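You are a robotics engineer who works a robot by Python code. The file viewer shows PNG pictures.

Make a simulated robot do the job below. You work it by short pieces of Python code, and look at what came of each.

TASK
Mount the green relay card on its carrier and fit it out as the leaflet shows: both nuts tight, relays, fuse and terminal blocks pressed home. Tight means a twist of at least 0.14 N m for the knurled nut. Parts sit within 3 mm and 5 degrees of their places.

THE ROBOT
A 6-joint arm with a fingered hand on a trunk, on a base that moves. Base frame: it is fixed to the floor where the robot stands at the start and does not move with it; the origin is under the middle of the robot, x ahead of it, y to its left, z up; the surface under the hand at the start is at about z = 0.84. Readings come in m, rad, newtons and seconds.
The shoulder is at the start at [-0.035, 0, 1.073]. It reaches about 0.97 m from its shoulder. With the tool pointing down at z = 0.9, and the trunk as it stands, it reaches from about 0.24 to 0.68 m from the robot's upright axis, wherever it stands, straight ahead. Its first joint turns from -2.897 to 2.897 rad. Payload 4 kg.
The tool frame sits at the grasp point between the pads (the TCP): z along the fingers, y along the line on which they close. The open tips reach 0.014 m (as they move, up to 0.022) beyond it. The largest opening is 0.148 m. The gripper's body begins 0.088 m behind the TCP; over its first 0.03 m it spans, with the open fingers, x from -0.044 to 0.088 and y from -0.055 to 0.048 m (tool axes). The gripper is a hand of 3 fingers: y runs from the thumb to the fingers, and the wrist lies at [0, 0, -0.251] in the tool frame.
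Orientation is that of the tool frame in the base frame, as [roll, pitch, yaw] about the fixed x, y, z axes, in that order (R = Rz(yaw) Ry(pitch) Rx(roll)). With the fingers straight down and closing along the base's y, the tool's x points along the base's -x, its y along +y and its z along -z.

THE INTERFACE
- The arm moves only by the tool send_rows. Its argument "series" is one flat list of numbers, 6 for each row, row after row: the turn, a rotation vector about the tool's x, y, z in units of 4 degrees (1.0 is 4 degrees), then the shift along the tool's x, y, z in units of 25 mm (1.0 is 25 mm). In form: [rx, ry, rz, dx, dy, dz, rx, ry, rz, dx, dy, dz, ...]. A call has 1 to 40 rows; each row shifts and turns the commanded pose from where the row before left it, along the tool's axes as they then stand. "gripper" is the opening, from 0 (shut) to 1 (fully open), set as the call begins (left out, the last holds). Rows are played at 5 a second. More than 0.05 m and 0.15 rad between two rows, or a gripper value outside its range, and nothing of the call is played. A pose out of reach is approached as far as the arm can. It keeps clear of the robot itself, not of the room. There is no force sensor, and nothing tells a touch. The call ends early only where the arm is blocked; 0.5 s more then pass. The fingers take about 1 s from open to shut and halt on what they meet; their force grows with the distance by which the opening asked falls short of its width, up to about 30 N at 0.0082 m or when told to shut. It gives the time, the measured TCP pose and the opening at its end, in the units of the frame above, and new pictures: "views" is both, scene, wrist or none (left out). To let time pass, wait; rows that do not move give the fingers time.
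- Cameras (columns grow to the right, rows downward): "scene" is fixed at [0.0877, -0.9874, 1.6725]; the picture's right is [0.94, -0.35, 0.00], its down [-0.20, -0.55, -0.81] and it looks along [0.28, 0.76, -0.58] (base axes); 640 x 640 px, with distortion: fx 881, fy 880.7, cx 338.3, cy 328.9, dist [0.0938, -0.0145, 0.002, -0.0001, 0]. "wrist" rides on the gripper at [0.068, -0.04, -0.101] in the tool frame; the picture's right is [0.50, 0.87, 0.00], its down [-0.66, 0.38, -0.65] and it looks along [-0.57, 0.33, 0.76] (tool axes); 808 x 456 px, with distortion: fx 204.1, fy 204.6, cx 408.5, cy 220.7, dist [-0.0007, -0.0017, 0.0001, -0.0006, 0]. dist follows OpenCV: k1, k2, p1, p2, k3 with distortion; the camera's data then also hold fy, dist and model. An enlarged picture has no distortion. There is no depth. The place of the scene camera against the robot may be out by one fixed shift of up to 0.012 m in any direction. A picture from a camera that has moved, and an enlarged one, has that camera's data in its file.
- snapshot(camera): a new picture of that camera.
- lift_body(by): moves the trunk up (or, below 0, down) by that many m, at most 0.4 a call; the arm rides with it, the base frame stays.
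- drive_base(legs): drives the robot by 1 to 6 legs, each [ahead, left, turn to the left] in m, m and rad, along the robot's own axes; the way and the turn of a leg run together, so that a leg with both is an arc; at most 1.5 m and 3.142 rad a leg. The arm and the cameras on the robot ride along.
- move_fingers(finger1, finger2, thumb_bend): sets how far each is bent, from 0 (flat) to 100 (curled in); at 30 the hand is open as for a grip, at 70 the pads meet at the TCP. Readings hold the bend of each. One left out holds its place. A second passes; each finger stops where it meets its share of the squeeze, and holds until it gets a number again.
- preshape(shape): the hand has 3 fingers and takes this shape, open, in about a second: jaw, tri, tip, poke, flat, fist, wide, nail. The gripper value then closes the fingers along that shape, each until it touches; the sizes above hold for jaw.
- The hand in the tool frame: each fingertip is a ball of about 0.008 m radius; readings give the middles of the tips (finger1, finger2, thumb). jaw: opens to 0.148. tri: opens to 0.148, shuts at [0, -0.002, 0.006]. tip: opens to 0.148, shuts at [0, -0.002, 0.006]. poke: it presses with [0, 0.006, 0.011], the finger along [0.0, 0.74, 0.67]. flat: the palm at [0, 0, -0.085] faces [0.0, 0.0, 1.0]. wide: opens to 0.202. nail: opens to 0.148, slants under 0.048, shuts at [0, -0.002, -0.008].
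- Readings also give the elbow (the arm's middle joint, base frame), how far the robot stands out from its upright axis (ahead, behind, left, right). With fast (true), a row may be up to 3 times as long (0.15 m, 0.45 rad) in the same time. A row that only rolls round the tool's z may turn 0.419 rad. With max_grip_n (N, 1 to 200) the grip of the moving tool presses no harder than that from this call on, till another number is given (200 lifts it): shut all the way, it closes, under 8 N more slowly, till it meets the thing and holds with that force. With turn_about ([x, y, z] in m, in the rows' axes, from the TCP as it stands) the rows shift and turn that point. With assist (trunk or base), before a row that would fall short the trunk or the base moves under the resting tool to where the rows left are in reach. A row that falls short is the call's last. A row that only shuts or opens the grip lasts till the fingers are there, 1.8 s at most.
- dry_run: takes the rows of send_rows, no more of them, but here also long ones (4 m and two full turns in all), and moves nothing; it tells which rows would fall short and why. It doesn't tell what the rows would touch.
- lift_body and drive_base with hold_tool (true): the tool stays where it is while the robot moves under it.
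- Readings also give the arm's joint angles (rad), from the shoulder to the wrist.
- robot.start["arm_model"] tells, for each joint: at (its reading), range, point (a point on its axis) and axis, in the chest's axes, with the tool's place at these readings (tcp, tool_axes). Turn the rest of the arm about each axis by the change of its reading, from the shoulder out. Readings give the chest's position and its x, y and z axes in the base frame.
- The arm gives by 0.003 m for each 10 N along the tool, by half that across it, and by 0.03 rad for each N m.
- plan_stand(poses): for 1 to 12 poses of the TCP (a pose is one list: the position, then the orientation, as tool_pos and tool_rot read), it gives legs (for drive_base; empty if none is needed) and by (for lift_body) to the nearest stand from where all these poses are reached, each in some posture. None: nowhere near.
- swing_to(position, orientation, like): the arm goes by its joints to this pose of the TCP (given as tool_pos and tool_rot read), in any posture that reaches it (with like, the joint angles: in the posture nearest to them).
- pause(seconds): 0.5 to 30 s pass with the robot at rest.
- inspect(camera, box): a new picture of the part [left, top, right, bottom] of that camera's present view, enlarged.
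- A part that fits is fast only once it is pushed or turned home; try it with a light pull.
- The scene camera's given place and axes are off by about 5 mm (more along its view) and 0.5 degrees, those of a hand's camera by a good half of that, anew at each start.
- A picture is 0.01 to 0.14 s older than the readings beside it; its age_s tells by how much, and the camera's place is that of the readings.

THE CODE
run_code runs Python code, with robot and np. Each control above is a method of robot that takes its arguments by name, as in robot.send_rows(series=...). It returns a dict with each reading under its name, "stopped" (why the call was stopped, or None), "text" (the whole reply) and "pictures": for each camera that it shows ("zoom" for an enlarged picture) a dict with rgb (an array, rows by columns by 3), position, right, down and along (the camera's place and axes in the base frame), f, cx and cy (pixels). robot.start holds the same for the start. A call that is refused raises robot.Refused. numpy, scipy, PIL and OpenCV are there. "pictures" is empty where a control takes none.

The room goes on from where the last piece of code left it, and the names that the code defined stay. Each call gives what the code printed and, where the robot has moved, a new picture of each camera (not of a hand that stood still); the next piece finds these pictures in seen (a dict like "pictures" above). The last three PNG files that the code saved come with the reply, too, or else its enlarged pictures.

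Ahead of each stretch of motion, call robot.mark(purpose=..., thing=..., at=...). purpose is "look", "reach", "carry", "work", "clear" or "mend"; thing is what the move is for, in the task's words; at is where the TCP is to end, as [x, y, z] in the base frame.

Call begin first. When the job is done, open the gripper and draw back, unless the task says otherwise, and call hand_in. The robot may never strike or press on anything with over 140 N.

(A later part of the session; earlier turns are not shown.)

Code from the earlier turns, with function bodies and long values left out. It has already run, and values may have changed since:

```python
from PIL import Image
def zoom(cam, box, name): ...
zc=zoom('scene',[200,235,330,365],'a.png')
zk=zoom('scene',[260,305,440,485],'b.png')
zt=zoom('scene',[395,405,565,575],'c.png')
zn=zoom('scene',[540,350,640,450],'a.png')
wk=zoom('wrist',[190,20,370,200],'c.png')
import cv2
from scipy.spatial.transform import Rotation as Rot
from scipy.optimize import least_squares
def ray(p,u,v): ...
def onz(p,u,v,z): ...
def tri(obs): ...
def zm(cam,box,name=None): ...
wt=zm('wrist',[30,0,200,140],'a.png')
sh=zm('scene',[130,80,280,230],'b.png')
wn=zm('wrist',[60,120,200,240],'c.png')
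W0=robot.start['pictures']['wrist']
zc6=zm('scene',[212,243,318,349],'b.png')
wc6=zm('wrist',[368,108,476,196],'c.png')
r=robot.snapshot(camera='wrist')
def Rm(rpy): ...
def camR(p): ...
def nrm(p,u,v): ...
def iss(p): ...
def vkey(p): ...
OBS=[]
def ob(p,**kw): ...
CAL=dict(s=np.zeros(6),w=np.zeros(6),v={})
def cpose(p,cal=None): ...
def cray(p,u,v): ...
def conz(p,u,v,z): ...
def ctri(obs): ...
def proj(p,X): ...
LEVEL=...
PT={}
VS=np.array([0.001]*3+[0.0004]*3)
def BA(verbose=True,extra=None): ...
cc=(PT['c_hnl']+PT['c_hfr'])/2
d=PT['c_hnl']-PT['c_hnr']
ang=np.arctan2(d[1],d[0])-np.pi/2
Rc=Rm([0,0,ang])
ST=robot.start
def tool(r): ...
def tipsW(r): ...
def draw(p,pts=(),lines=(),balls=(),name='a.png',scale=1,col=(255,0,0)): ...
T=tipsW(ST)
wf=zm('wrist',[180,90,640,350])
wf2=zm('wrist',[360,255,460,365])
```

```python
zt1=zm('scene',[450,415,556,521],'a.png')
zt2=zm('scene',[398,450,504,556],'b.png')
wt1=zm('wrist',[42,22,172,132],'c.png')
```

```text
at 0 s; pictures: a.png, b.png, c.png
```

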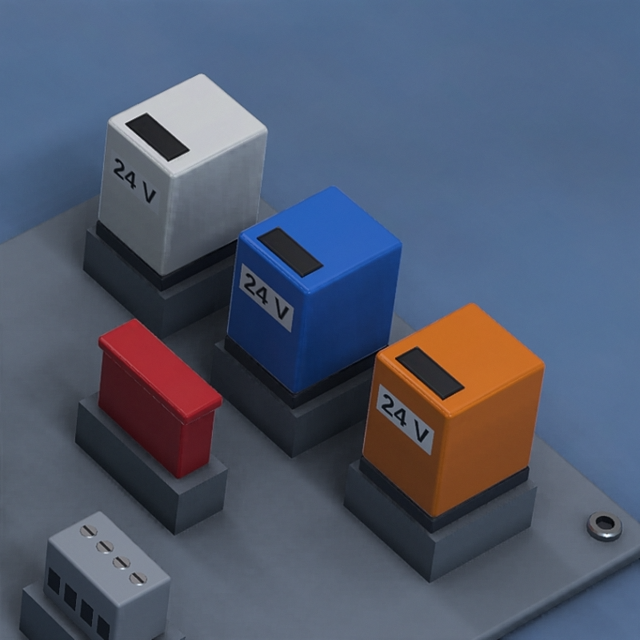

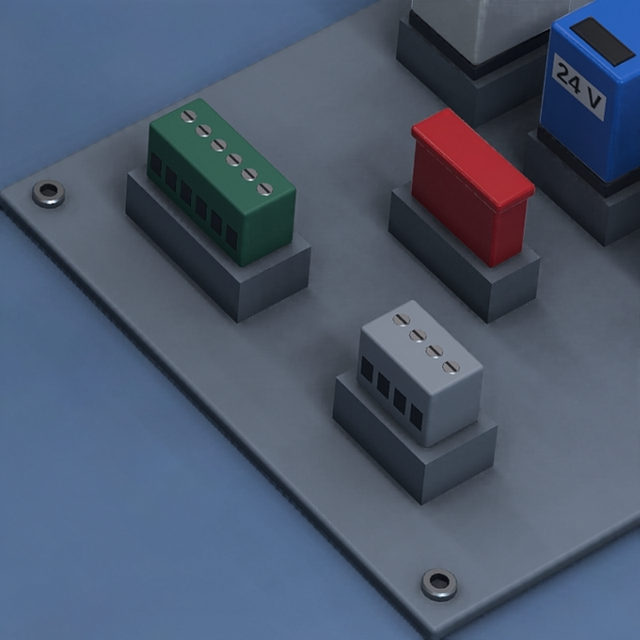

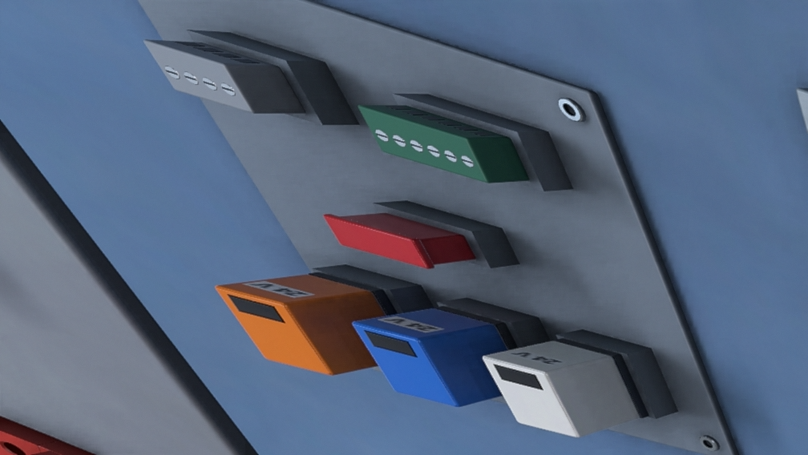

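```python
ob(zt1,w_win=(157,137),b_win=(291,253),o_win=(431,374),
  w_nl=(106,121),w_nr=(172,176),w_fl=(202,72),b_nl=(238,235),b_nr=(308,294),b_fl=(332,185),o_nl=(375,352),o_nr=(448,416),o_fr=(547,362),o_fl=(471,302),
  f_nl=(98,337),f_nr=(186,414),f_fr=(222,395),f_fl=(133,319))
ob(wt1,w_win=(519,377),b_win=(391,344),o_win=(256,308),
  w_nl=(545,372),w_nr=(482,356),w_fl=(578,438),b_nl=(419,337),b_nr=(352,321),b_fl=(457,407),o_nl=(285,303),o_nr=(215,286),o_fr=(267,359),o_fl=(331,376),
  f_nl=(414,238),f_nr=(324,214),f_fr=(341,245),f_fl=(430,269),
  g_s1=(467,161),g_s6=(382,135),y_s1=(228,90),y_s4=(172,72),t_nl=(570,109),g_nl=(469,138),g_nr=(358,105),g_fl=(487,183),g_fr=(381,152),y_nl=(224,62),y_nr=(144,39),y_fl=(253,113),y_fr=(175,90))
ob(zt2,g_s1=(188,117),g_s6=(264,189),y_s1=(402,319),y_s4=(451,367),t_nl=(48,191),t_nr=(438,582),g_nl=(148,120),g_nr=(244,214),g_fl=(199,97),g_fr=(297,189),y_nl=(361,326),y_nr=(430,393),y_fl=(413,298),y_fr=(484,365))
LEVEL+= [['w_win','b_win','o_win'],['g_s1','g_s6','y_s1','y_s4']]
def extra0(c,P):
    r=[(np.linalg.norm(P['c_hnl']-P['c_hnr'])-0.16)/0.0005,(np.linalg.norm(P['c_hfr']-P['c_hnr'])-0.10)/0.0005]
    return np.array(r)
BA(extra=extra0)
d=PT['t_nl']-PT['t_nr']; angT=np.arctan2(d[1],d[0])-np.pi/2;RT=Rm([0,0,angT]);print(np.degrees(angT))
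for k,X in PT.items():
    if k[:2] in('w_','b_','o_','f_','g_','y_','t_'): print(k,X,((X-PT['t_nl'])@RT*1000).round(1))
for k in ['c_hnl','c_hnr','c_hfr','s_nl','s_fl','s_nr','s_fr','st_nl','pin_fl','pin_nr','nutA','hs_nl','hs_nr','hs_fr','hs_fl']: print(k,PT[k])
```

```text
rms px 0.47 worst [('gs_nl', 1, np.float64(2.3)), ('gs_nr', 1, np.float64(2.0)), ('gs_nl', 0, np.float64(1.9)), ('gs_nr', 0, np.float64(1.7)), ('y_nl', 1, np.float64(1.6))]
scene [  2.2574 -10.8292   6.2882   2.6192  -2.2107   8.1314] +- [2.2136 3.2576 2.8772 4.6361 3.7329 4.9056]
wrist [-2.3328  0.1679  2.7336 -0.2049 -0.2966 -0.5186] +- [3.0972 2.7928 3.0478 2.4341 2.43   2.456 ]
 view [0.2467 0.1009 1.254 ] [-0.14  0.01  0.16 -0.01 -0.01 -0.01]
pt sd mm [3.0037 2.8891 2.8944]
13.016118370802765
t_nl [ 0.4449 -0.2461  0.8461] [0. 0. 0.]
t_nr [ 0.4737 -0.3709  0.8461] [  -0.  -128.1    0. ]
w_win [ 0.5411 -0.2464  0.8909] [ 93.7 -21.9  44.8]
b_win [ 0.5508 -0.2876  0.8908] [ 93.9 -64.3  44.7]
o_win [ 0.5602 -0.3288  0.8909] [  93.8 -106.5   44.8]
w_nl [ 0.5337 -0.2373  0.8901] [ 88.6 -11.4  44. ]
w_nr [ 0.5388 -0.2577  0.8903] [ 88.9 -32.5  44.2]
w_fl [ 0.5598 -0.2311  0.8906] [115.4 -11.3  44.5]
b_nl [ 0.5434 -0.2783  0.8899] [ 88.8 -53.5  43.8]
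b_nr [ 0.5485 -0.299   0.8901] [ 89.1 -74.9  44. ]
b_fl [ 0.5689 -0.2723  0.8905] [114.9 -53.5  44.5]
o_nl [ 0.5529 -0.3189  0.8904] [ 88.9 -95.3  44.4]
o_nr [ 0.558  -0.3397  0.8903] [  89.1 -116.6   44.2]
o_fr [ 0.5839 -0.3338  0.8905] [ 115.8 -116.7   44.5]
o_fl [ 0.5785 -0.3132  0.8906] [115.1 -95.5  44.5]
f_nl [ 0.5099 -0.2826  0.8761] [ 55.2 -50.2  30. ]
f_nr [ 0.5164 -0.3091  0.8766] [ 55.5 -77.5  30.5]
f_fr [ 0.5259 -0.307   0.8767] [ 65.2 -77.6  30.7]
f_fl [ 0.5194 -0.2802  0.876 ] [ 64.9 -50.   29.9]
g_s1 [ 0.4696 -0.2603  0.8726] [ 20.9 -19.4  26.5]
g_s6 [ 0.4754 -0.285   0.8726] [ 21.  -44.7  26.6]
y_s1 [ 0.4855 -0.3276  0.8727] [ 21.3 -88.6  26.7]
y_s4 [ 0.4888 -0.3425  0.8727] [  21.1 -103.9   26.6]
g_nl [ 0.4613 -0.2581  0.8724] [ 13.3 -15.4  26.3]
g_nr [ 0.4686 -0.2897  0.8723] [ 13.3 -47.8  26.2]
g_fl [ 0.4744 -0.2557  0.8725] [ 26.6 -16.   26.4]
g_fr [ 0.4819 -0.2871  0.8724] [ 26.9 -48.3  26.3]
y_nl [ 0.4769 -0.3262  0.8724] [ 13.2 -85.2  26.4]
y_nr [ 0.4818 -0.347   0.8724] [  13.3 -106.6   26.4]
y_fl [ 0.4902 -0.3231  0.8726] [ 26.9 -85.2  26.5]
y_fr [ 0.4952 -0.3443  0.8726] [  27.  -107.    26.5]
c_hnl [0.3183 0.2725 0.8663]
c_hnr [0.3546 0.1166 0.8664]
c_hfr [0.4522 0.1391 0.8664]
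s_nl [0.3518 0.0427 0.8499]
s_fl [0.4771 0.0718 0.85  ]
s_nr [ 0.3991 -0.16    0.8499]
s_fr [ 0.5238 -0.1312  0.85  ]
st_nl [0.3711 0.0227 0.8797]
pin_fl [0.4547 0.0422 0.8755]
pin_nr [ 0.4074 -0.133   0.8754]
nutA [ 0.7127 -0.2503  0.8543]
hs_nl [0.3642 0.221  0.8904]
hs_nr [0.3723 0.1887 0.8899]
hs_fr [0.3916 0.194  0.8899]
hs_fl [0.3831 0.2262 0.89  ]
at 0 s; pictures: none, as the robot has not moved
```

```python
zk1=zm('scene',[262,312,368,418],'a.png')
zk2=zm('scene',[330,360,436,466],'b.png')
def crop(p,u,v,h=50,s=4):
    u,v=int(u),int(v)
    im=np.pad(p['rgb'],((h,h),(h,h),(0,0)))[v:v+2*h,u:u+2*h]
    return cv2.resize(im,None,fx=s,fy=s,interpolation=cv2.INTER_CUBIC)
ims=[crop(zk1,*proj(zk1,PT['st_nl']-[0,0,.01])[0],70,3),crop(zk1,*proj(zk1,PT['pin_fl']-[0,0,.01])[0],70,3),crop(zk2,*proj(zk2,PT['pin_nr']-[0,0,.01])[0],70,3),crop(zn,312,520,70,3)]
Image.fromarray(np.vstack([np.hstack(ims[:2]),np.hstack(ims[2:])])).save('c.png')
cc=(PT['c_hnl']+PT['c_hfr'])/2; d=PT['c_hnl']-PT['c_hnr']; ang=np.arctan2(d[1],d[0])-np.pi/2;Rc=Rm([0,0,ang])
for nm,uv in dict(K3=[(395,301),(487,268),(544,315),(451,349)],F1=[(301,387),(395,355),(451,405),(355,442)],K1=[(239,158),(328,129),(381,172),(290,202)]).items():
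    print(nm,[((conz(zc6,*a,cc[2]+0.0145)-cc)@Rc*1000).round(1)[:2] for a in uv])
```

```text
K3 [array([ 15.1, -24.3]), array([ 44.1, -24.2]), array([ 44.8, -52.9]), array([ 15.8, -53. ])]
F1 [array([-26.2, -46.2]), array([  2., -47.]), array([  2.3, -75.8]), array([-27. , -76.4])]
K1 [array([15.5, 64. ]), array([43.9, 63.5]), array([44.8, 35. ]), array([16. , 35.6])]
at 0 s; pictures: a.png, b.png, c.png
```

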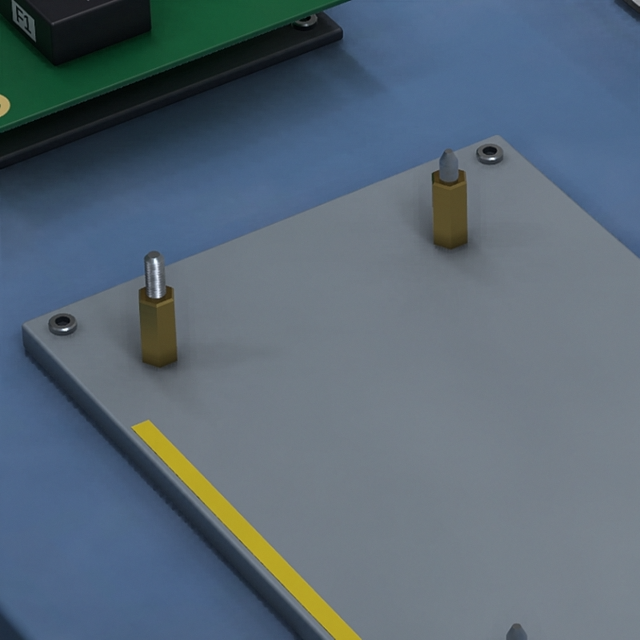

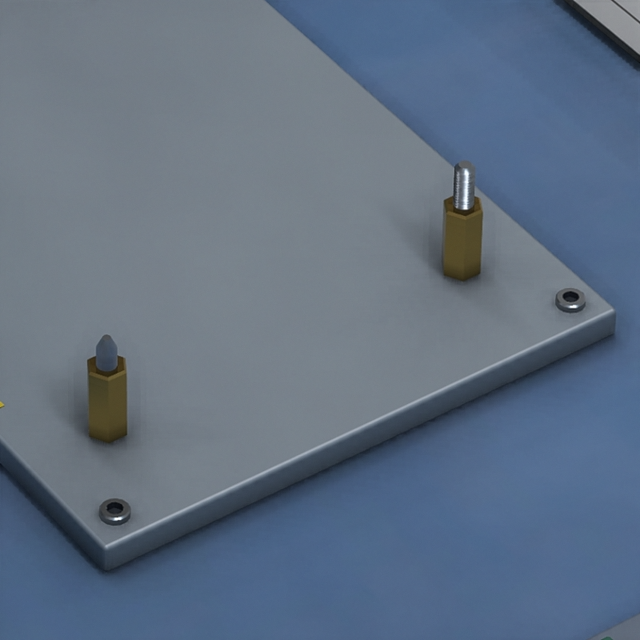

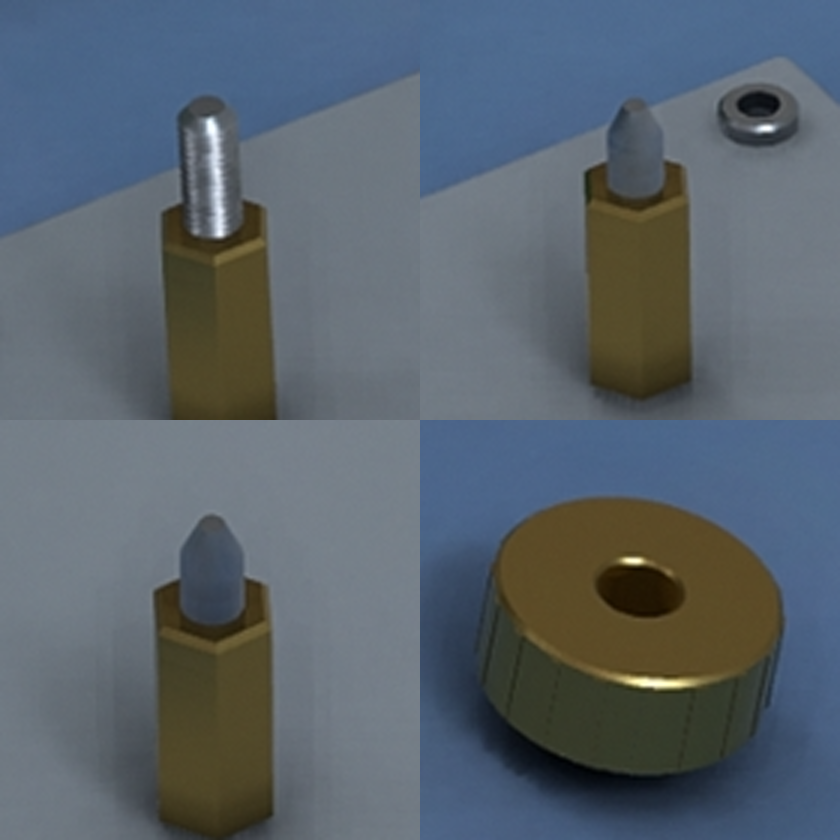

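```python
from scipy.spatial.transform import Slerp
def Rd(yaw_deg): return Rm([np.pi,0,np.radians(yaw_deg)])
CMD=dict(p=np.array([0.3158,0.1396,1.1547]),R=Rd(180))
LAST=dict(r=robot.start); LOG=[]
def path(wps,v=0.035,w=0.13,blend=0.04,nmin=2,ease=True):
    # wps: list of (pos,R or None); returns poses sampled along a smooth path from CMD
    P=[CMD['p']]+[np.array(a,float) for a,_ in wps];Rs=[CMD['R']]
    for _,R in wps: Rs.append(Rs[-1] if R is None else R)
    cost=[max(np.linalg.norm(P[i+1]-P[i])/v,Rot.from_matrix(Rs[i].T@Rs[i+1]).magnitude()/w,1e-6) for i in range(len(wps))]
    s=np.r_[0,np.cumsum(cost)];sl=Slerp(s,Rot.from_matrix(np.array(Rs)))
    P=np.array(P)
    def lin(t): return np.array([np.interp(t,s,P[:,k]) for k in range(3)])
    def pos(t):
        for i in range(1,len(P)-1):
            l0=np.linalg.norm(P[i]-P[i-1]);l1=np.linalg.norm(P[i+1]-P[i])
            if min(l0,l1)<1e-6 or blend<=0: continue
            a=min(blend/l0,0.5)*cost[i-1];b=min(blend/l1,0.5)*cost[i]
            if s[i]-a<t<s[i]+b:
                u=(t-s[i]+a)/(a+b);return (1-u)**2*lin(s[i]-a)+2*u*(1-u)*P[i]+u*u*lin(s[i]+b)
        return lin(t)
    L=s[-1]
    n=max(nmin,int(np.ceil(L+(2 if ease else 0)-1e-6)))
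    wts=np.ones(n)
    if ease and n>=3:
        wts[0]=0.45;wts[-1]=0.3
        if n>=6: wts[1]=0.85;wts[-2]=0.65
    ts=np.cumsum(wts)/wts.sum()*L
    return [(pos(t),sl(min(t,L)).as_matrix()) for t in ts]
def rows(poses):
    p,R=CMD['p'],CMD['R'];out=[]
    for q,Q in poses:
        out+=list(Rot.from_matrix(R.T@Q).as_rotvec()/np.radians(4))+list(R.T@(q-p)/0.025);p,R=q,Q
    return [float(round(a,5)) for a in out]
def report(r):
    LAST['r']=r;R,o=tool(r)
    e=Rot.from_matrix(R@CMD['R'].T).as_rotvec()
    LOG.append((CMD['p'].copy(),CMD['R'].copy(),r))
    print('t',r['time'],'stopped',r['stopped'],'pos',o,'err mm',((o-CMD['p'])*1000).round(1),'rot err mrad',(e*1000).round(1),'grip',r['grip_width'],'bend',r['bend'])
    T=np.array(r['fingertips']);print('  tips r',(np.hypot(T[:,0],T[:,1])*1000).round(1),'z',(T[:,2]*1000).round(1),'q',r['joint angles'])
    return r
def play(poses,**kw):
    r=None
    for i in range(0,len(poses),40):
        ch=poses[i:i+40]
        r=robot.send_rows(series=rows(ch),**kw)
        CMD['p'],CMD['R']=ch[-1][0].copy(),ch[-1][1].copy()
        report(r)
        if r['stopped']: print(r['text']);break
    return r
def go(wps,v=0.035,w=0.13,blend=0.04,nmin=2,ease=True,**kw): return play(path(wps,v,w,blend,nmin,ease),**kw)
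def hold(n=1,**kw): return play([(CMD['p'].copy(),CMD['R'].copy())]*n,**kw)
def dry(wps,**kw):
    r=robot.dry_run(series=rows(path(wps,**kw)));print(r['text']);return r
YAW=103.05
E1=np.array([np.cos(np.radians(YAW-90)),np.sin(np.radians(YAW-90)),0]);E2=np.array([-E1[1],E1[0],0]);EZ=np.array([0,0,1.])
gc=cc+0.0235*E1
print(gc)
r=dry([(gc+0.08*EZ,Rd(YAW)),(gc,None)])
print(r.keys())
```

```text
[0.4081 0.2111 0.8664]
every row is in reach
fingertips at the last pose, as now bent (base frame): [[0.432, 0.29, 0.86], [0.464, 0.152, 0.86], [0.328, 0.193, 0.86]]
dict_keys(['stopped', 'text', 'every row is in reach', 'fingertips at the last pose, as now bent (base frame)', 'pictures'])
at 0 s; pictures: scene, wrist
```

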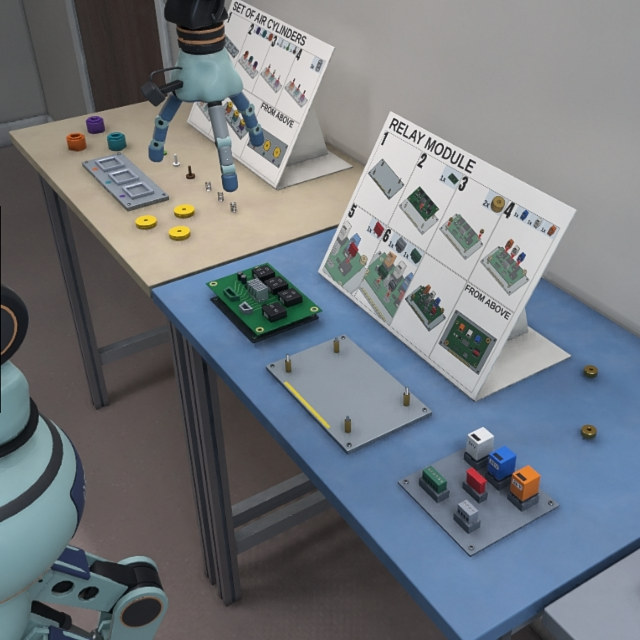

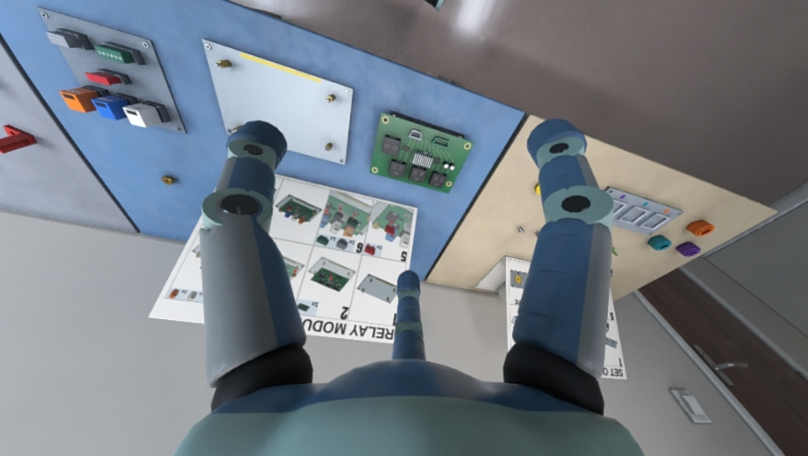

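```python
robot.mark(purpose='reach',thing='green relay card',at=[float(a) for a in gc])
report(robot.preshape(shape='wide'))
r=go([(gc+0.10*EZ,Rd(YAW)),(gc+0.045*EZ,None)])
print(r['text'])
V1=r
```

```text
t 0.9 stopped None pos [0.3162 0.1397 1.1544] err mm [ 0.4  0.1 -0.3] rot err mrad [ 0.6 -0.  -0.6] grip 0.2016 bend [5.0, 5.0, 0.0]
  tips r [109.8 109.3 109. ] z [-12.1 -12.6 -12.5] q [-0.45, -0.169, 0.0, 1.819, -0.075, 1.34, -1.108]
t 4.2 stopped None pos [0.4085 0.2125 0.9114] err mm [0.4 1.4 0. ] rot err mrad [4.  0.5 1.4] grip 0.2015 bend [4.0, 4.0, 0.0]
  tips r [111.2 110.8 108.2] z [-11.9 -12.5 -12.2] q [-0.464, 0.367, 0.0, 1.831, -0.101, 0.794, 0.302]
time: 4.2
tool_pos: [0.4085, 0.2125, 0.9114]
tool_rot: [-3.142, -0.004, 1.8]
grip_width: 0.2015
shape: wide
bend: [4.0, 4.0, 0.0]
fingertips: [[0.0966, 0.0551, -0.0119], [-0.0961, 0.0552, -0.0125], [-0.0001, -0.1082, -0.0122]]
joint angles: [-0.464, 0.367, 0.0, 1.831, -0.101, 0.794, 0.302]
elbow: [0.1706, 0.0765, 1.3785]
joints allow a turn about the tool's z of: [2.618, -3.316]
trunk travel left (down, up): [-0.225, 0.092]
robot x, y, heading: [-0.0007, 0.0035, 0.003]
stands out: [0.497, 0.302, 0.355, 0.26]
chest position: [-0.0648, -0.0008, 1.0786]
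chest axes: [[0.9857, 0.0, -0.1686], [0.0, 1.0, 0.0], [0.1686, 0.0, 0.9857]]
at 4 s; pictures: scene, wrist
```

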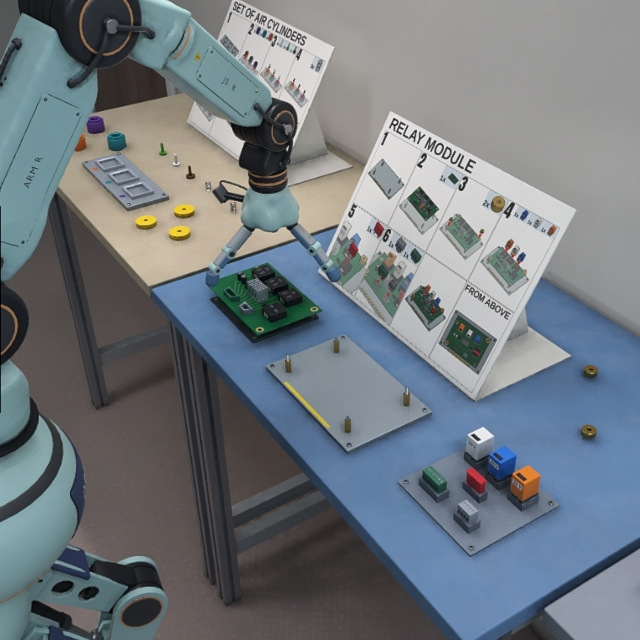

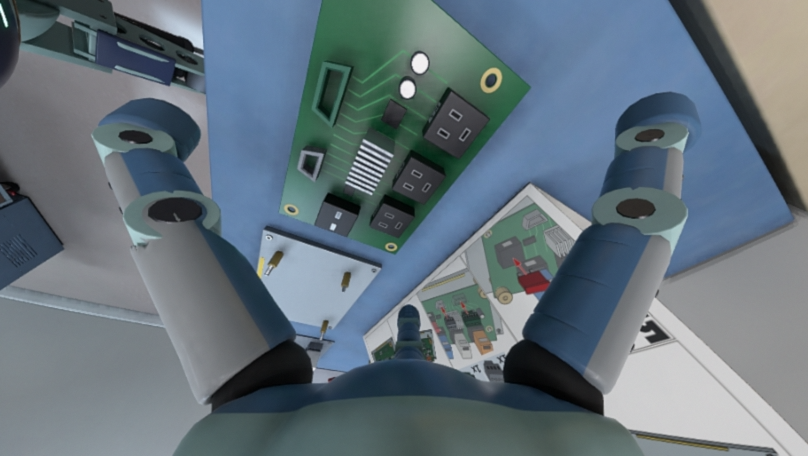

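```python
v1a=zm('wrist',[270,30,540,260],'a.png')
v1b=zm('wrist',[245,215,395,350],'b.png')
s1h=zm('scene',[195,150,355,310],'c.png')
def camInTool(p,r):
    R,o=tool(r);return (np.array(p['position'])-o)@R, Rot.from_matrix(R.T@camR(p)).as_rotvec()
print(camInTool(W0,ST),camInTool(v1a,V1))
for k in ['c_hnr','c_hfr','c_fl','c_fr','c_nr','K1a','K1b','K1c','K2a','K2b','K2c','K3a','K3b','K3c','F1a','F1b','cap1','cap2']: print(k,proj(v1a,PT[k])[0].round(0),end='; ')
print()
for k in ['s_nl','s_fl','s_nr','st_nl','pin_fl','c_hnr','c_hfr']: print(k,proj(v1b,PT[k])[0].round(0),end='; ')
```

```text
(array([ 0.0695, -0.0388, -0.0996]), array([-0.6445, -0.3731,  1.0004])) (array([ 0.0687, -0.039 , -0.102 ]), array([-0.644 , -0.373 ,  1.0024]))
c_hnr [181. 354.]; c_hfr [376. 428.]; c_fl [650. 115.]; c_fr [384. 443.]; c_nr [155. 360.]; K1a [502. 170.]; K1b [478. 206.]; K1c [521. 208.]; K2a [426. 285.]; K2b [410. 310.]; K2c [446. 312.]; K3a [372. 367.]; K3b [360. 385.]; K3c [391. 386.]; F1a [272. 366.]; F1b [261. 390.]; cap1 [432.  70.]; cap2 [408. 119.]; 
s_nl [233.  74.]; s_fl [587. 187.]; s_nr [187. 326.]; st_nl [226. 198.]; pin_fl [483. 255.]; c_hnr [311. -20.]; c_hfr [645. 105.];
at 4 s; pictures: a.png, b.png, c.png
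```

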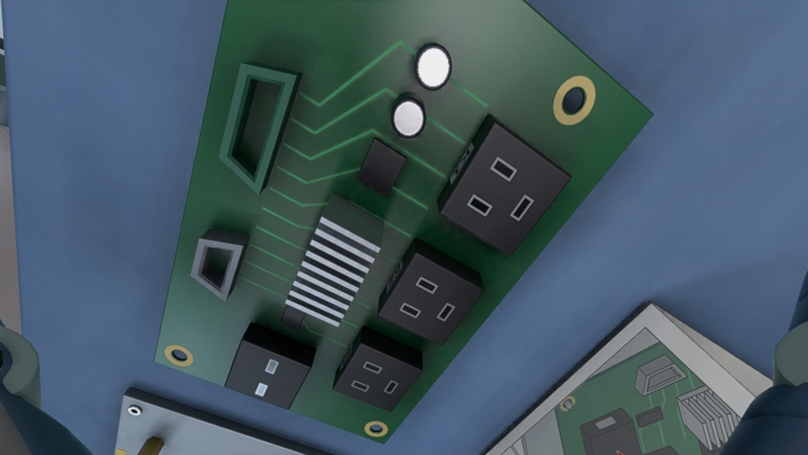

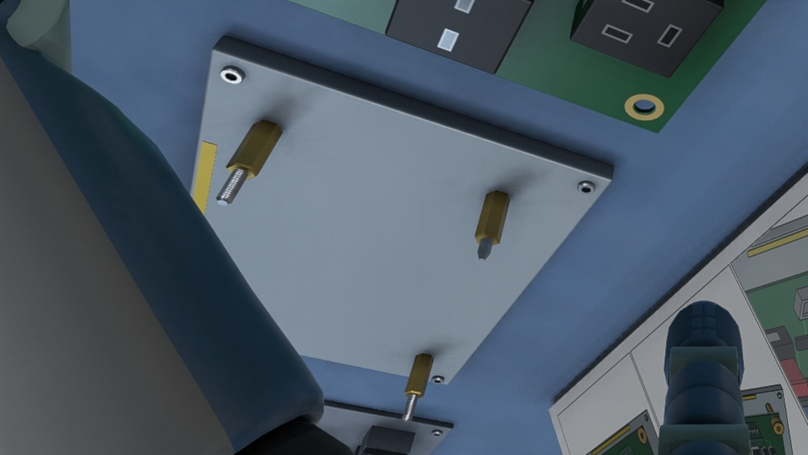

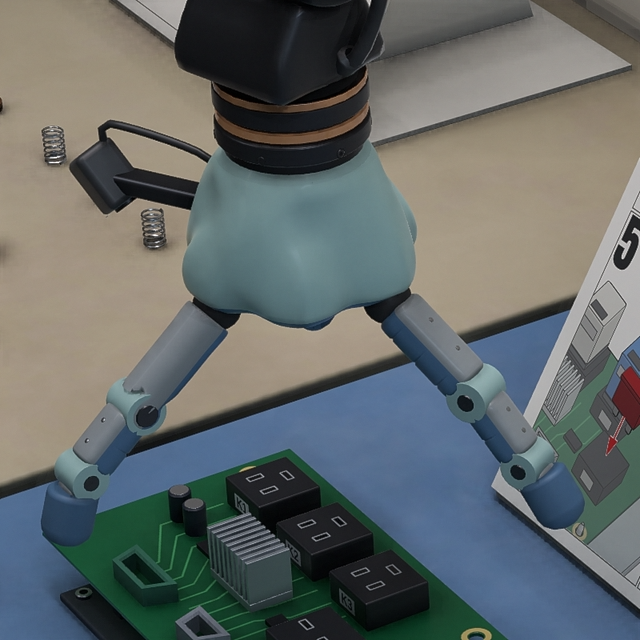

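```python
ob(v1a,c_hnr=(179,355),c_hfr=(376,429),c_hfl=(574,100),c_fl=(653,113),c_fr=(385,444),c_nr=(154,361),K1a=(504,168),K1b=(479,205),K1c=(522,207),K2a=(426,285),K2b=(410,310),K2c=(446,312),
   K3a=(372,368),K3b=(360,385),K3c=(391,387),F1a=(272,367),F1b=(262,390),cap1=(433,67),cap2=(409,118),
   gs_nl=(240,68),gs_nr=(220,155),gs_fr=(259,194),gs_fl=(296,80),ys_nl=(198,237),ys_nr=(191,274),ys_fr=(225,299),ys_fl=(243,244))
ob(v1b,s_nl=(232,75),s_fl=(586,187),s_fr=(438,380),st_nl=(222,202),pin_fl=(483,258),st_fr=(407,418),c_hfr=(644,107))
ob(wc6,c_hfl=(543,392))
OBS[:]=[o for o in OBS if not(o[0] is zk and o[1] in('st_nl','pin_fl','pin_nr','s_nl','s_fl','s_nr','s_fr')) and not (o[0] is zc6 and o[1] in ('gs_nl','gs_nr','gs_fr'))]
ob(zk1,s_nl=(62,322),s_fl=(489,152),st_nl=(152,255),pin_fl=(448,151))
ob(zk2,s_nr=(115,509),s_fr=(570,298),st_fr=(464,164),pin_nr=(107,337))
LEVEL+=[['st_nl','st_fr'],['pin_fl','pin_nr']]
VS=np.array([0.001]*3+[0.0007]*3)
BA(extra=extra0)
def cardframe():
    H=np.array([PT[k] for k in['c_hnl','c_hnr','c_hfr','c_hfl']]);c=H.mean(0);d=H[0]-H[1]+H[3]-H[2];return c,np.arctan2(d[1],d[0])-np.pi/2
cc,ang=cardframe();Rc=Rm([0,0,ang]);print('card',cc,np.degrees(ang))
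for k,X in PT.items():
    if k[:2] in('c_','K1','K2','K3','F1','gs','ys','s_','st','pi'): print(k,X,((X-cc)@Rc*1000).round(1))
```

```text
rms px 0.48 worst [('gs_nr', 1, np.float64(2.6)), ('pin_fl', 1, np.float64(2.3)), ('gs_fl', 2, np.float64(2.0)), ('gs_fl', 1, np.float64(1.8)), ('gs_nr', 2, np.float64(1.6))]
scene [  2.1633 -10.7493   6.1451   2.5139  -3.221    9.4353] +- [1.7475 2.9695 2.5306 4.2233 3.1299 3.903 ]
wrist [-2.2626  0.2933  2.6196 -0.0941  0.1841 -0.0804] +- [1.4672 2.4859 2.831  1.0218 1.7428 1.9428]
 view [0.2467 0.1009 1.254 ] [-0.13 -0.22  0.18  0.02  0.16 -0.23]
 view [0.355  0.2701 1.0137] [-0.01  0.23 -0.02 -0.03 -0.14  0.23]
pt sd mm [1.3292 1.2248 2.6155]
card [0.382  0.2052 0.8672] 15.571183747544348
c_hnl [0.3186 0.2726 0.8672] [-43.   81.9  -0. ]
c_hnr [0.3548 0.1168 0.8673] [-50.  -77.8   0. ]
c_hfr [0.4523 0.1392 0.8673] [ 50.  -82.5   0.1]
c_nl [0.3069 0.2798 0.8672] [-52.3  92.1  -0. ]
c_nr [0.3475 0.1051 0.8671] [-60.1 -87.2  -0.2]
c_fr [0.4641 0.1323 0.8671] [ 59.5 -92.2  -0.2]
c_fl [0.4231 0.3069 0.8671] [66.9 87.  -0.2]
K1a [0.397  0.2664 0.8817] [30.9 55.  14.5]
K1b [0.3998 0.2544 0.8818] [30.3 42.7 14.5]
K1c [0.4103 0.2633 0.8818] [42.8 48.4 14.5]
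K2a [0.4068 0.2234 0.8818] [28.7 10.9 14.5]
K2b [0.4097 0.2118 0.8818] [28.4 -1.1 14.6]
K2c [0.4203 0.2204 0.8818] [40.9  4.4 14.5]
K3a [0.417  0.1803 0.8818] [ 27.  -33.3  14.6]
K3b [0.4196 0.169  0.8818] [ 26.4 -45.   14.5]
K3c [0.4301 0.1776 0.8818] [ 38.9 -39.5  14.6]
F1a [0.3857 0.1522 0.8818] [-10.8 -52.   14.5]
F1b [0.3892 0.1375 0.8821] [-11.3 -67.1  14.9]
gs_nl [0.3273 0.2339 0.8784] [-45.   42.3  11.1]
gs_nr [0.333  0.2098 0.8768] [-46.   17.6   9.6]
gs_fr [0.3467 0.2071 0.8747] [-33.5  11.3   7.4]
gs_fl [0.3391 0.2415 0.8766] [-31.7  46.5   9.4]
ys_nl [0.3389 0.1807 0.876 ] [-48.2 -12.    8.8]
ys_nr [0.3428 0.1654 0.876 ] [-48.5 -27.8   8.8]
ys_fr [0.3569 0.1643 0.8764] [-35.2 -32.7   9.2]
ys_fl [0.3511 0.1888 0.8761] [-34.2  -7.5   8.9]
s_nl [0.3523 0.0433 0.8509] [ -72.1 -148.   -16.3]
s_fl [0.477  0.0724 0.8509] [  55.8 -153.4  -16.4]
s_nr [ 0.3995 -0.1594  0.8508] [ -81.  -355.9  -16.4]
s_fr [ 0.5242 -0.1305  0.8509] [  46.8 -361.5  -16.3]
st_nl [0.3711 0.023  0.8813] [ -59.4 -172.5   14. ]
pin_fl [0.4553 0.043  0.8769] [  27.  -175.9    9.7]
pin_nr [ 0.408  -0.1323  0.8768] [ -65.6 -332.1    9.6]
c_hfl [0.4024 0.2922 0.8672] [43.  78.4 -0.1]
st_fr [ 0.5051 -0.1097  0.8811] [  34.1 -336.3   13.9]
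at 4 s; pictures: none, as the robot has not moved
```

```python
def cardframe():
    c=(PT['c_hnl']+PT['c_hfr'])/2;d=PT['c_hnl']-PT['c_hnr'];e=PT['c_hfr']-PT['c_hnr']
    return c,(1.6*(np.arctan2(d[1],d[0])-np.pi/2)+np.arctan2(e[1],e[0]))/2.6
cc,ang=cardframe();Rc=Rm([0,0,ang]);print('card',cc,np.degrees(ang))
CARD={k:(X-cc)@Rc for k,X in PT.items() if k[:2] in('c_','K1','K2','K3','F1','gs','ys','hs','ca')}
off=np.array([0.0004,0.0008,0])   # reading minus command so far
gc=cc+0.0228*E1-off; gc[2]=0.8655
r=go([(gc,None)],v=0.02,gripper=0.90)
```

```text
card [0.3855 0.2059 0.8673] 13.00519975763231
t 5.7 stopped None pos [0.4081 0.2108 0.8655] err mm [0.8 0.6 0. ] rot err mrad [4.  0.5 1.4] grip 0.1767 bend [17.0, 17.0, 9.0]
  tips r [97.  97.4 97.7] z [-4.1 -4.4 -4.9] q [-0.456, 0.445, 0.0, 1.861, -0.112, 0.686, 0.307]
at 6 s; pictures: scene, wrist
```

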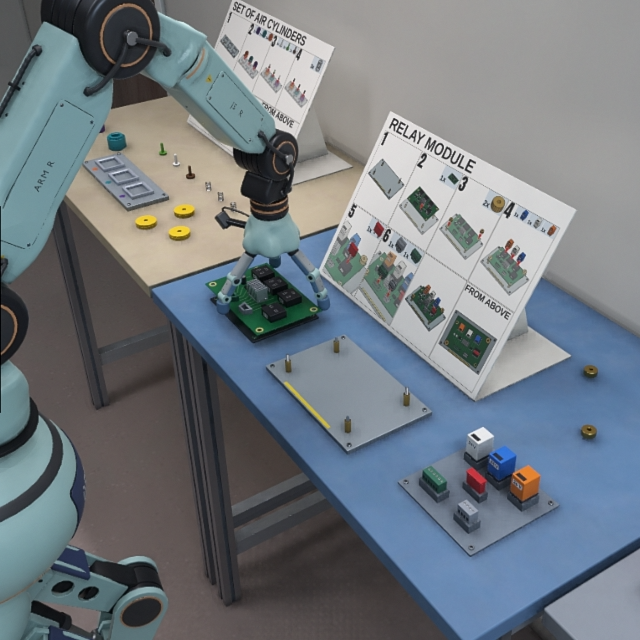

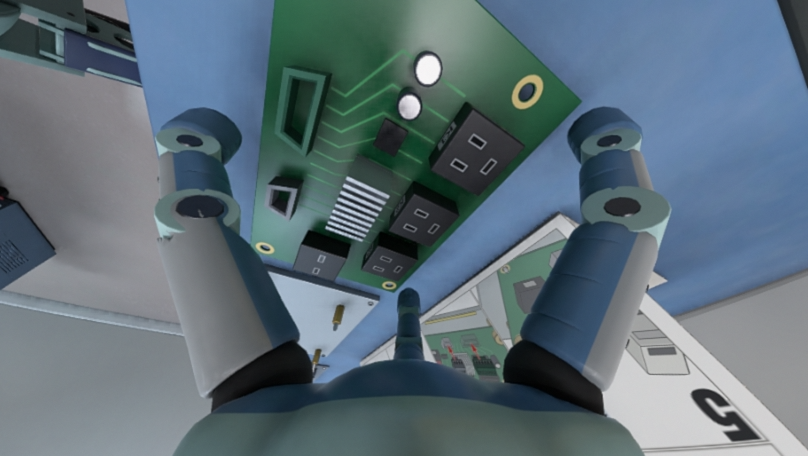

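```python
V2=r
T=tipsW(V2);print(T)
s2=zm('scene',[205,230,345,370])
outl=[[PT[k] for k in['c_nl','c_nr','c_fr','c_fl','c_nl']]]
draw(s2,balls=[(t,0.008) for t in T],lines=outl,name='a.png',scale=1.4)
v2a=zm('wrist',[230,40,600,310],'b.png')
draw(v2a,balls=[(t,0.008) for t in T],lines=outl,name='c.png')
print(camInTool(v2a,V2))
for k in ['c_hnr','c_hfr','c_hfl','c_fl','c_fr','c_nr','K1a','K1b','K1c','K2a','K2b','K2c','K3a','K3b','K3c','F1a','F1b','cap1','cap2']: print(k,proj(v2a,PT[k])[0].round(0),end='; ')
```

```text
[[0.4364 0.3035 0.87  ]
 [0.4746 0.1396 0.8696]
 [0.313  0.1885 0.8704]]
(array([ 0.0689, -0.0397, -0.1018]), array([-0.6459, -0.375 ,  1.0007]))
c_hnr [155. 348.]; c_hfr [361. 412.]; c_hfl [597.  91.]; c_fl [689. 106.]; c_fr [370. 424.]; c_nr [129. 354.]; K1a [513. 173.]; K1b [481. 213.]; K1c [531. 215.]; K2a [416. 292.]; K2b [398. 316.]; K2c [438. 318.]; K3a [356. 369.]; K3b [344. 384.]; K3c [377. 385.]; F1a [249. 368.]; F1b [240. 388.]; cap1 [432.  53.]; cap2 [400. 114.];
at 6 s; pictures: a.png, b.png, c.png
```

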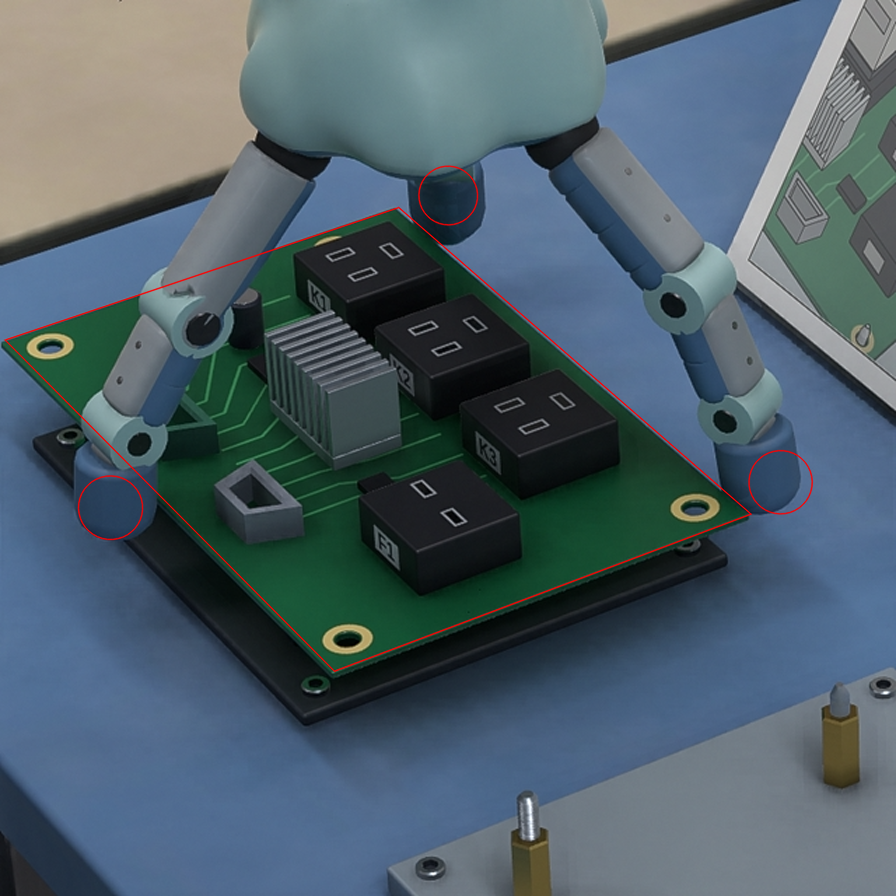

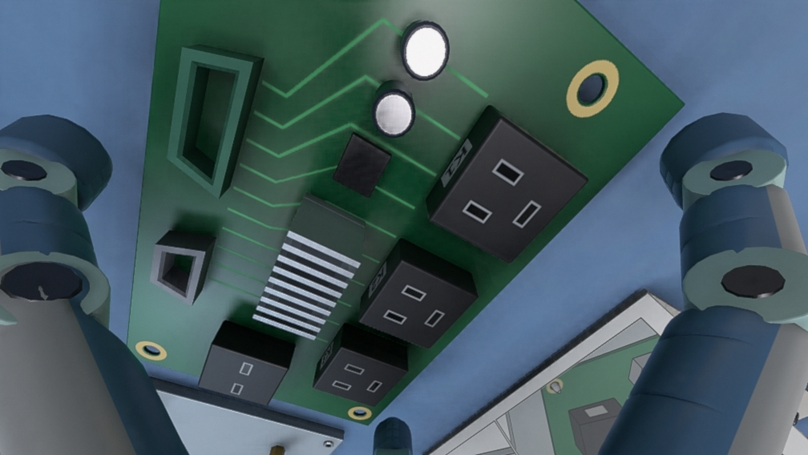

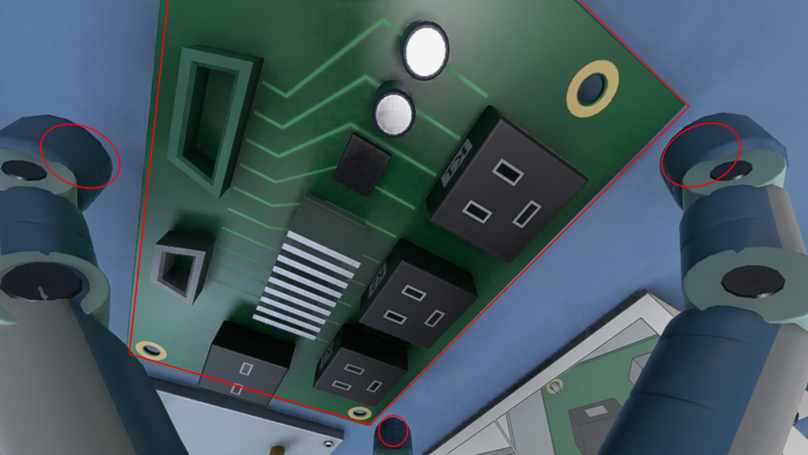

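```python
s2b=zm('scene',[205,230,345,370])
print({k:v for k,v in s2b.items() if k!='rgb'})
print(np.abs(s2b['rgb'].astype(int)-s2['rgb']).mean())
draw(s2b,balls=[(t,0.008) for t in T],lines=outl,name='a.png',scale=1.4)
print(V2['text'])
# triangulate the joint caps of the thumb and see where they sit in the tool frame
R,o=tool(V2)
print((T-cc)@Rc*1000)
```

```text
{'position': array([ 0.0877, -0.9874,  1.6725]), 'right': array([ 0.9371, -0.3491,  0.    ]), 'down': array([-0.204 , -0.5477, -0.8114]), 'along': array([ 0.2832,  0.7604, -0.5845]), 'f': 4028.0, 'cx': 608.6, 'cy': 452.0, 'age_s': 0.117}
0.7993082682291667
time: 5.7
tool_pos: [0.4081, 0.2108, 0.8655]
tool_rot: [-3.142, -0.004, 1.8]
grip_width: 0.1767
shape: wide
bend: [17.0, 17.0, 9.0]
fingertips: [[0.0839, 0.0486, -0.0041], [-0.0844, 0.0486, -0.0044], [-0.0001, -0.0977, -0.0049]]
joint angles: [-0.456, 0.445, 0.0, 1.861, -0.112, 0.686, 0.307]
elbow: [0.1929, 0.0847, 1.3609]
joints allow a turn about the tool's z of: [2.618, -3.316]
trunk travel left (down, up): [-0.225, 0.092]
robot x, y, heading: [-0.0007, 0.0035, 0.003]
stands out: [0.486, 0.302, 0.355, 0.26]
chest position: [-0.0649, -0.0009, 1.0786]
chest axes: [[0.9857, 0.0, -0.1686], [0.0, 1.0, 0.0], [0.1686, 0.0, 0.9857]]
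[[ 71.5497  83.7114   2.69  ]
 [ 71.9232 -84.5881   2.3168]
 [-74.5638  -0.6155   3.0944]]
at 6 s; pictures: a.png
```

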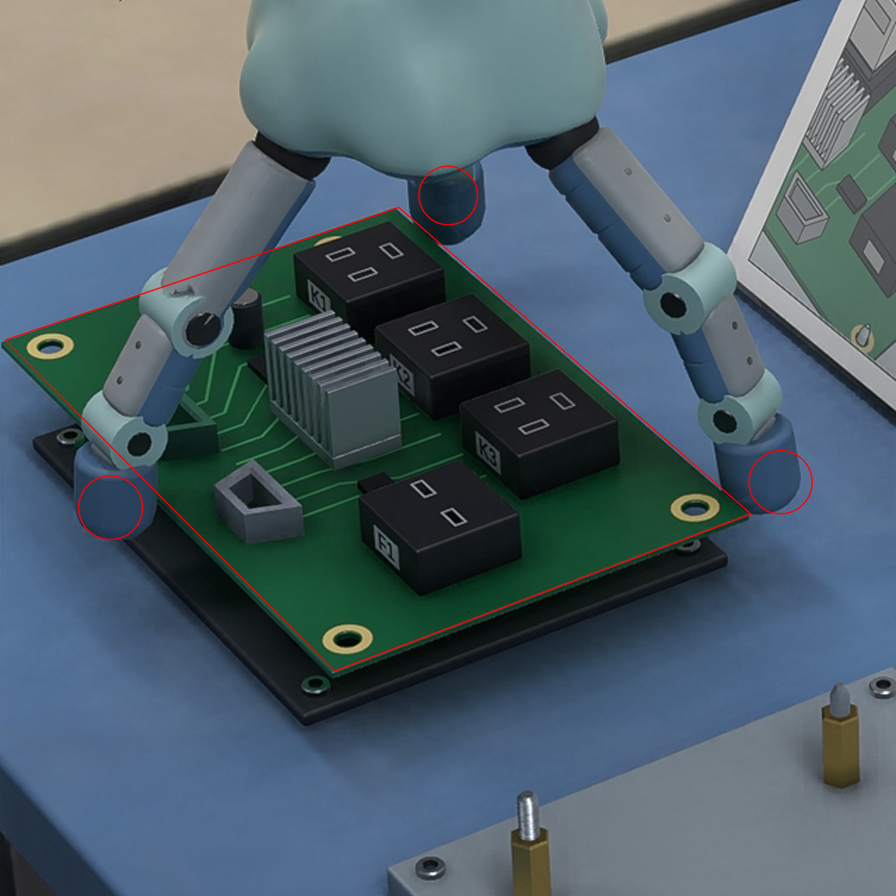

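```python
def onplaneT(p,r,u,v,phi,side):
    # finger at azimuth phi (tool frame); plane offset 'side' along the finger's lateral axis
    R,o=tool(r);c,d=cray(p,u,v);c=(c-o)@R;d=d@R
    er=np.array([np.cos(phi),np.sin(phi),0]);el=np.array([-np.sin(phi),np.cos(phi),0])
    X=c+d*(side-c@el)/(d@el);return (np.array([X@er,X[2]])*1000).round(1)
TH,F1a,F2a=np.radians(-90),np.radians(30),np.radians(150)
for w in (0.008,0.010):
    print('w',w)
    print(' wrist thumb',onplaneT(v2a,V2,23,170,TH,w),onplaneT(v2a,V2,42,282,TH,w))
    print(' wrist f1   ',onplaneT(v2a,V2,731,170,F1a,-w),onplaneT(v2a,V2,752,281,F1a,-w))
    print(' scene thumb',onplaneT(s2,V2,100,317,TH,-w),onplaneT(s2,V2,146.4,233.6,TH,-w))
    print(' scene f2   ',onplaneT(s2,V2,516.4,299.3,F2a,w),onplaneT(s2,V2,480.7,217,F2a,w))
    print(' V1 wrist thumb',onplaneT(seenV1,V1,135,136,TH,w) if 'seenV1' in globals() else '')
    print(' V1 scene thumb',onplaneT(s1h,V1,91,483,TH,-w),onplaneT(s1h,V1,148,417,TH,-w),' f2',onplaneT(s1h,V1,517,472,F2a,w),onplaneT(s1h,V1,466,403,F2a,w))
    print(' start scene f1',onplaneT(sh,ST,110,275,F1a,-w),onplaneT(sh,ST,132,182,F1a,-w),' f2',onplaneT(sh,ST,543,208,F2a,w),onplaneT(sh,ST,513,126,F2a,w))
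    print(' start wrist th',onplaneT(wf,ST,130,105,TH,w),onplaneT(wf,ST,105,200,TH,w),' f1',onplaneT(wf,ST,663,103,F1a,-w),onplaneT(wf,ST,693,199,F1a,-w))
```

```text
w 0.008
 wrist thumb [ 93.9 -29.3] [ 74.1 -55. ]
 wrist f1    [ 90.5 -25.7] [ 74.8 -55.6]
 scene thumb [ 91.3 -26.1] [ 70.7 -53.2]
 scene f2    [ 85.8 -24.7] [ 72.5 -55.3]
 V1 wrist thumb 
 V1 scene thumb [101.7 -36.1] [ 74.9 -56.8]  f2 [ 98.4 -32.7] [ 76.6 -58.3]
 start scene f1 [ 79.3 -16.4] [ 67.6 -48.6]  f2 [ 77.8 -17.1] [ 66.7 -48.9]
 start wrist th [ 78.3 -16. ] [ 66.8 -46.6]  f1 [ 78.7 -15.9] [ 67.8 -47.3]
w 0.01
 wrist thumb [ 92.1 -31.7] [ 73.  -56.6]
 wrist f1    [ 88.9 -28.2] [ 73.6 -57.2]
 scene thumb [ 92.2 -27.5] [ 71.7 -54.6]
 scene f2    [ 86.9 -26.3] [ 73.7 -56.7]
 V1 wrist thumb 
 V1 scene thumb [102.5 -37.5] [ 75.9 -58.2]  f2 [ 99.5 -34.1] [ 77.8 -59.7]
 start scene f1 [ 78.4 -17.4] [ 66.8 -49.5]  f2 [ 75.8 -18.3] [ 64.8 -50. ]
 start wrist th [ 77.  -18.7] [ 65.9 -48.3]  f1 [ 77.4 -18.7] [ 66.9 -49.1]
at 6 s; pictures: none, as the robot has not moved
```

```python
r=play([(CMD['p']-[0,0,0.002],CMD['R'])]+[(CMD['p']-[0,0,0.002],CMD['R'])]*4,gripper=0.0,max_grip_n=7.5)
V3=r
print(r['fingertips'])
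s3=zm('scene',[205,230,345,370])
T=tipsW(r)
draw(s3,balls=[(t,0.008) for t in T],lines=outl,name='a.png',scale=1.4)
v3a=zm('wrist',[230,40,600,310])
draw(v3a,balls=[(t,0.008) for t in T],lines=outl,name='c.png')
```

```text
t 7.2 stopped None pos [0.4086 0.2103 0.8627] err mm [ 1.3  0.1 -0.8] rot err mrad [4.  0.5 1.4] grip 0.153 bend [31.0, 32.0, 16.0]
  tips r [79.2 78.8 95.1] z [ 6.3  5.6 -2.2] q [-0.456, 0.45, 0.0, 1.861, -0.113, 0.681, 0.309]
[[0.0685, 0.0397, 0.0063], [-0.0677, 0.0403, 0.0056], [-0.0003, -0.0951, -0.0022]]
at 7 s; pictures: scene, wrist, a.png, c.png
```

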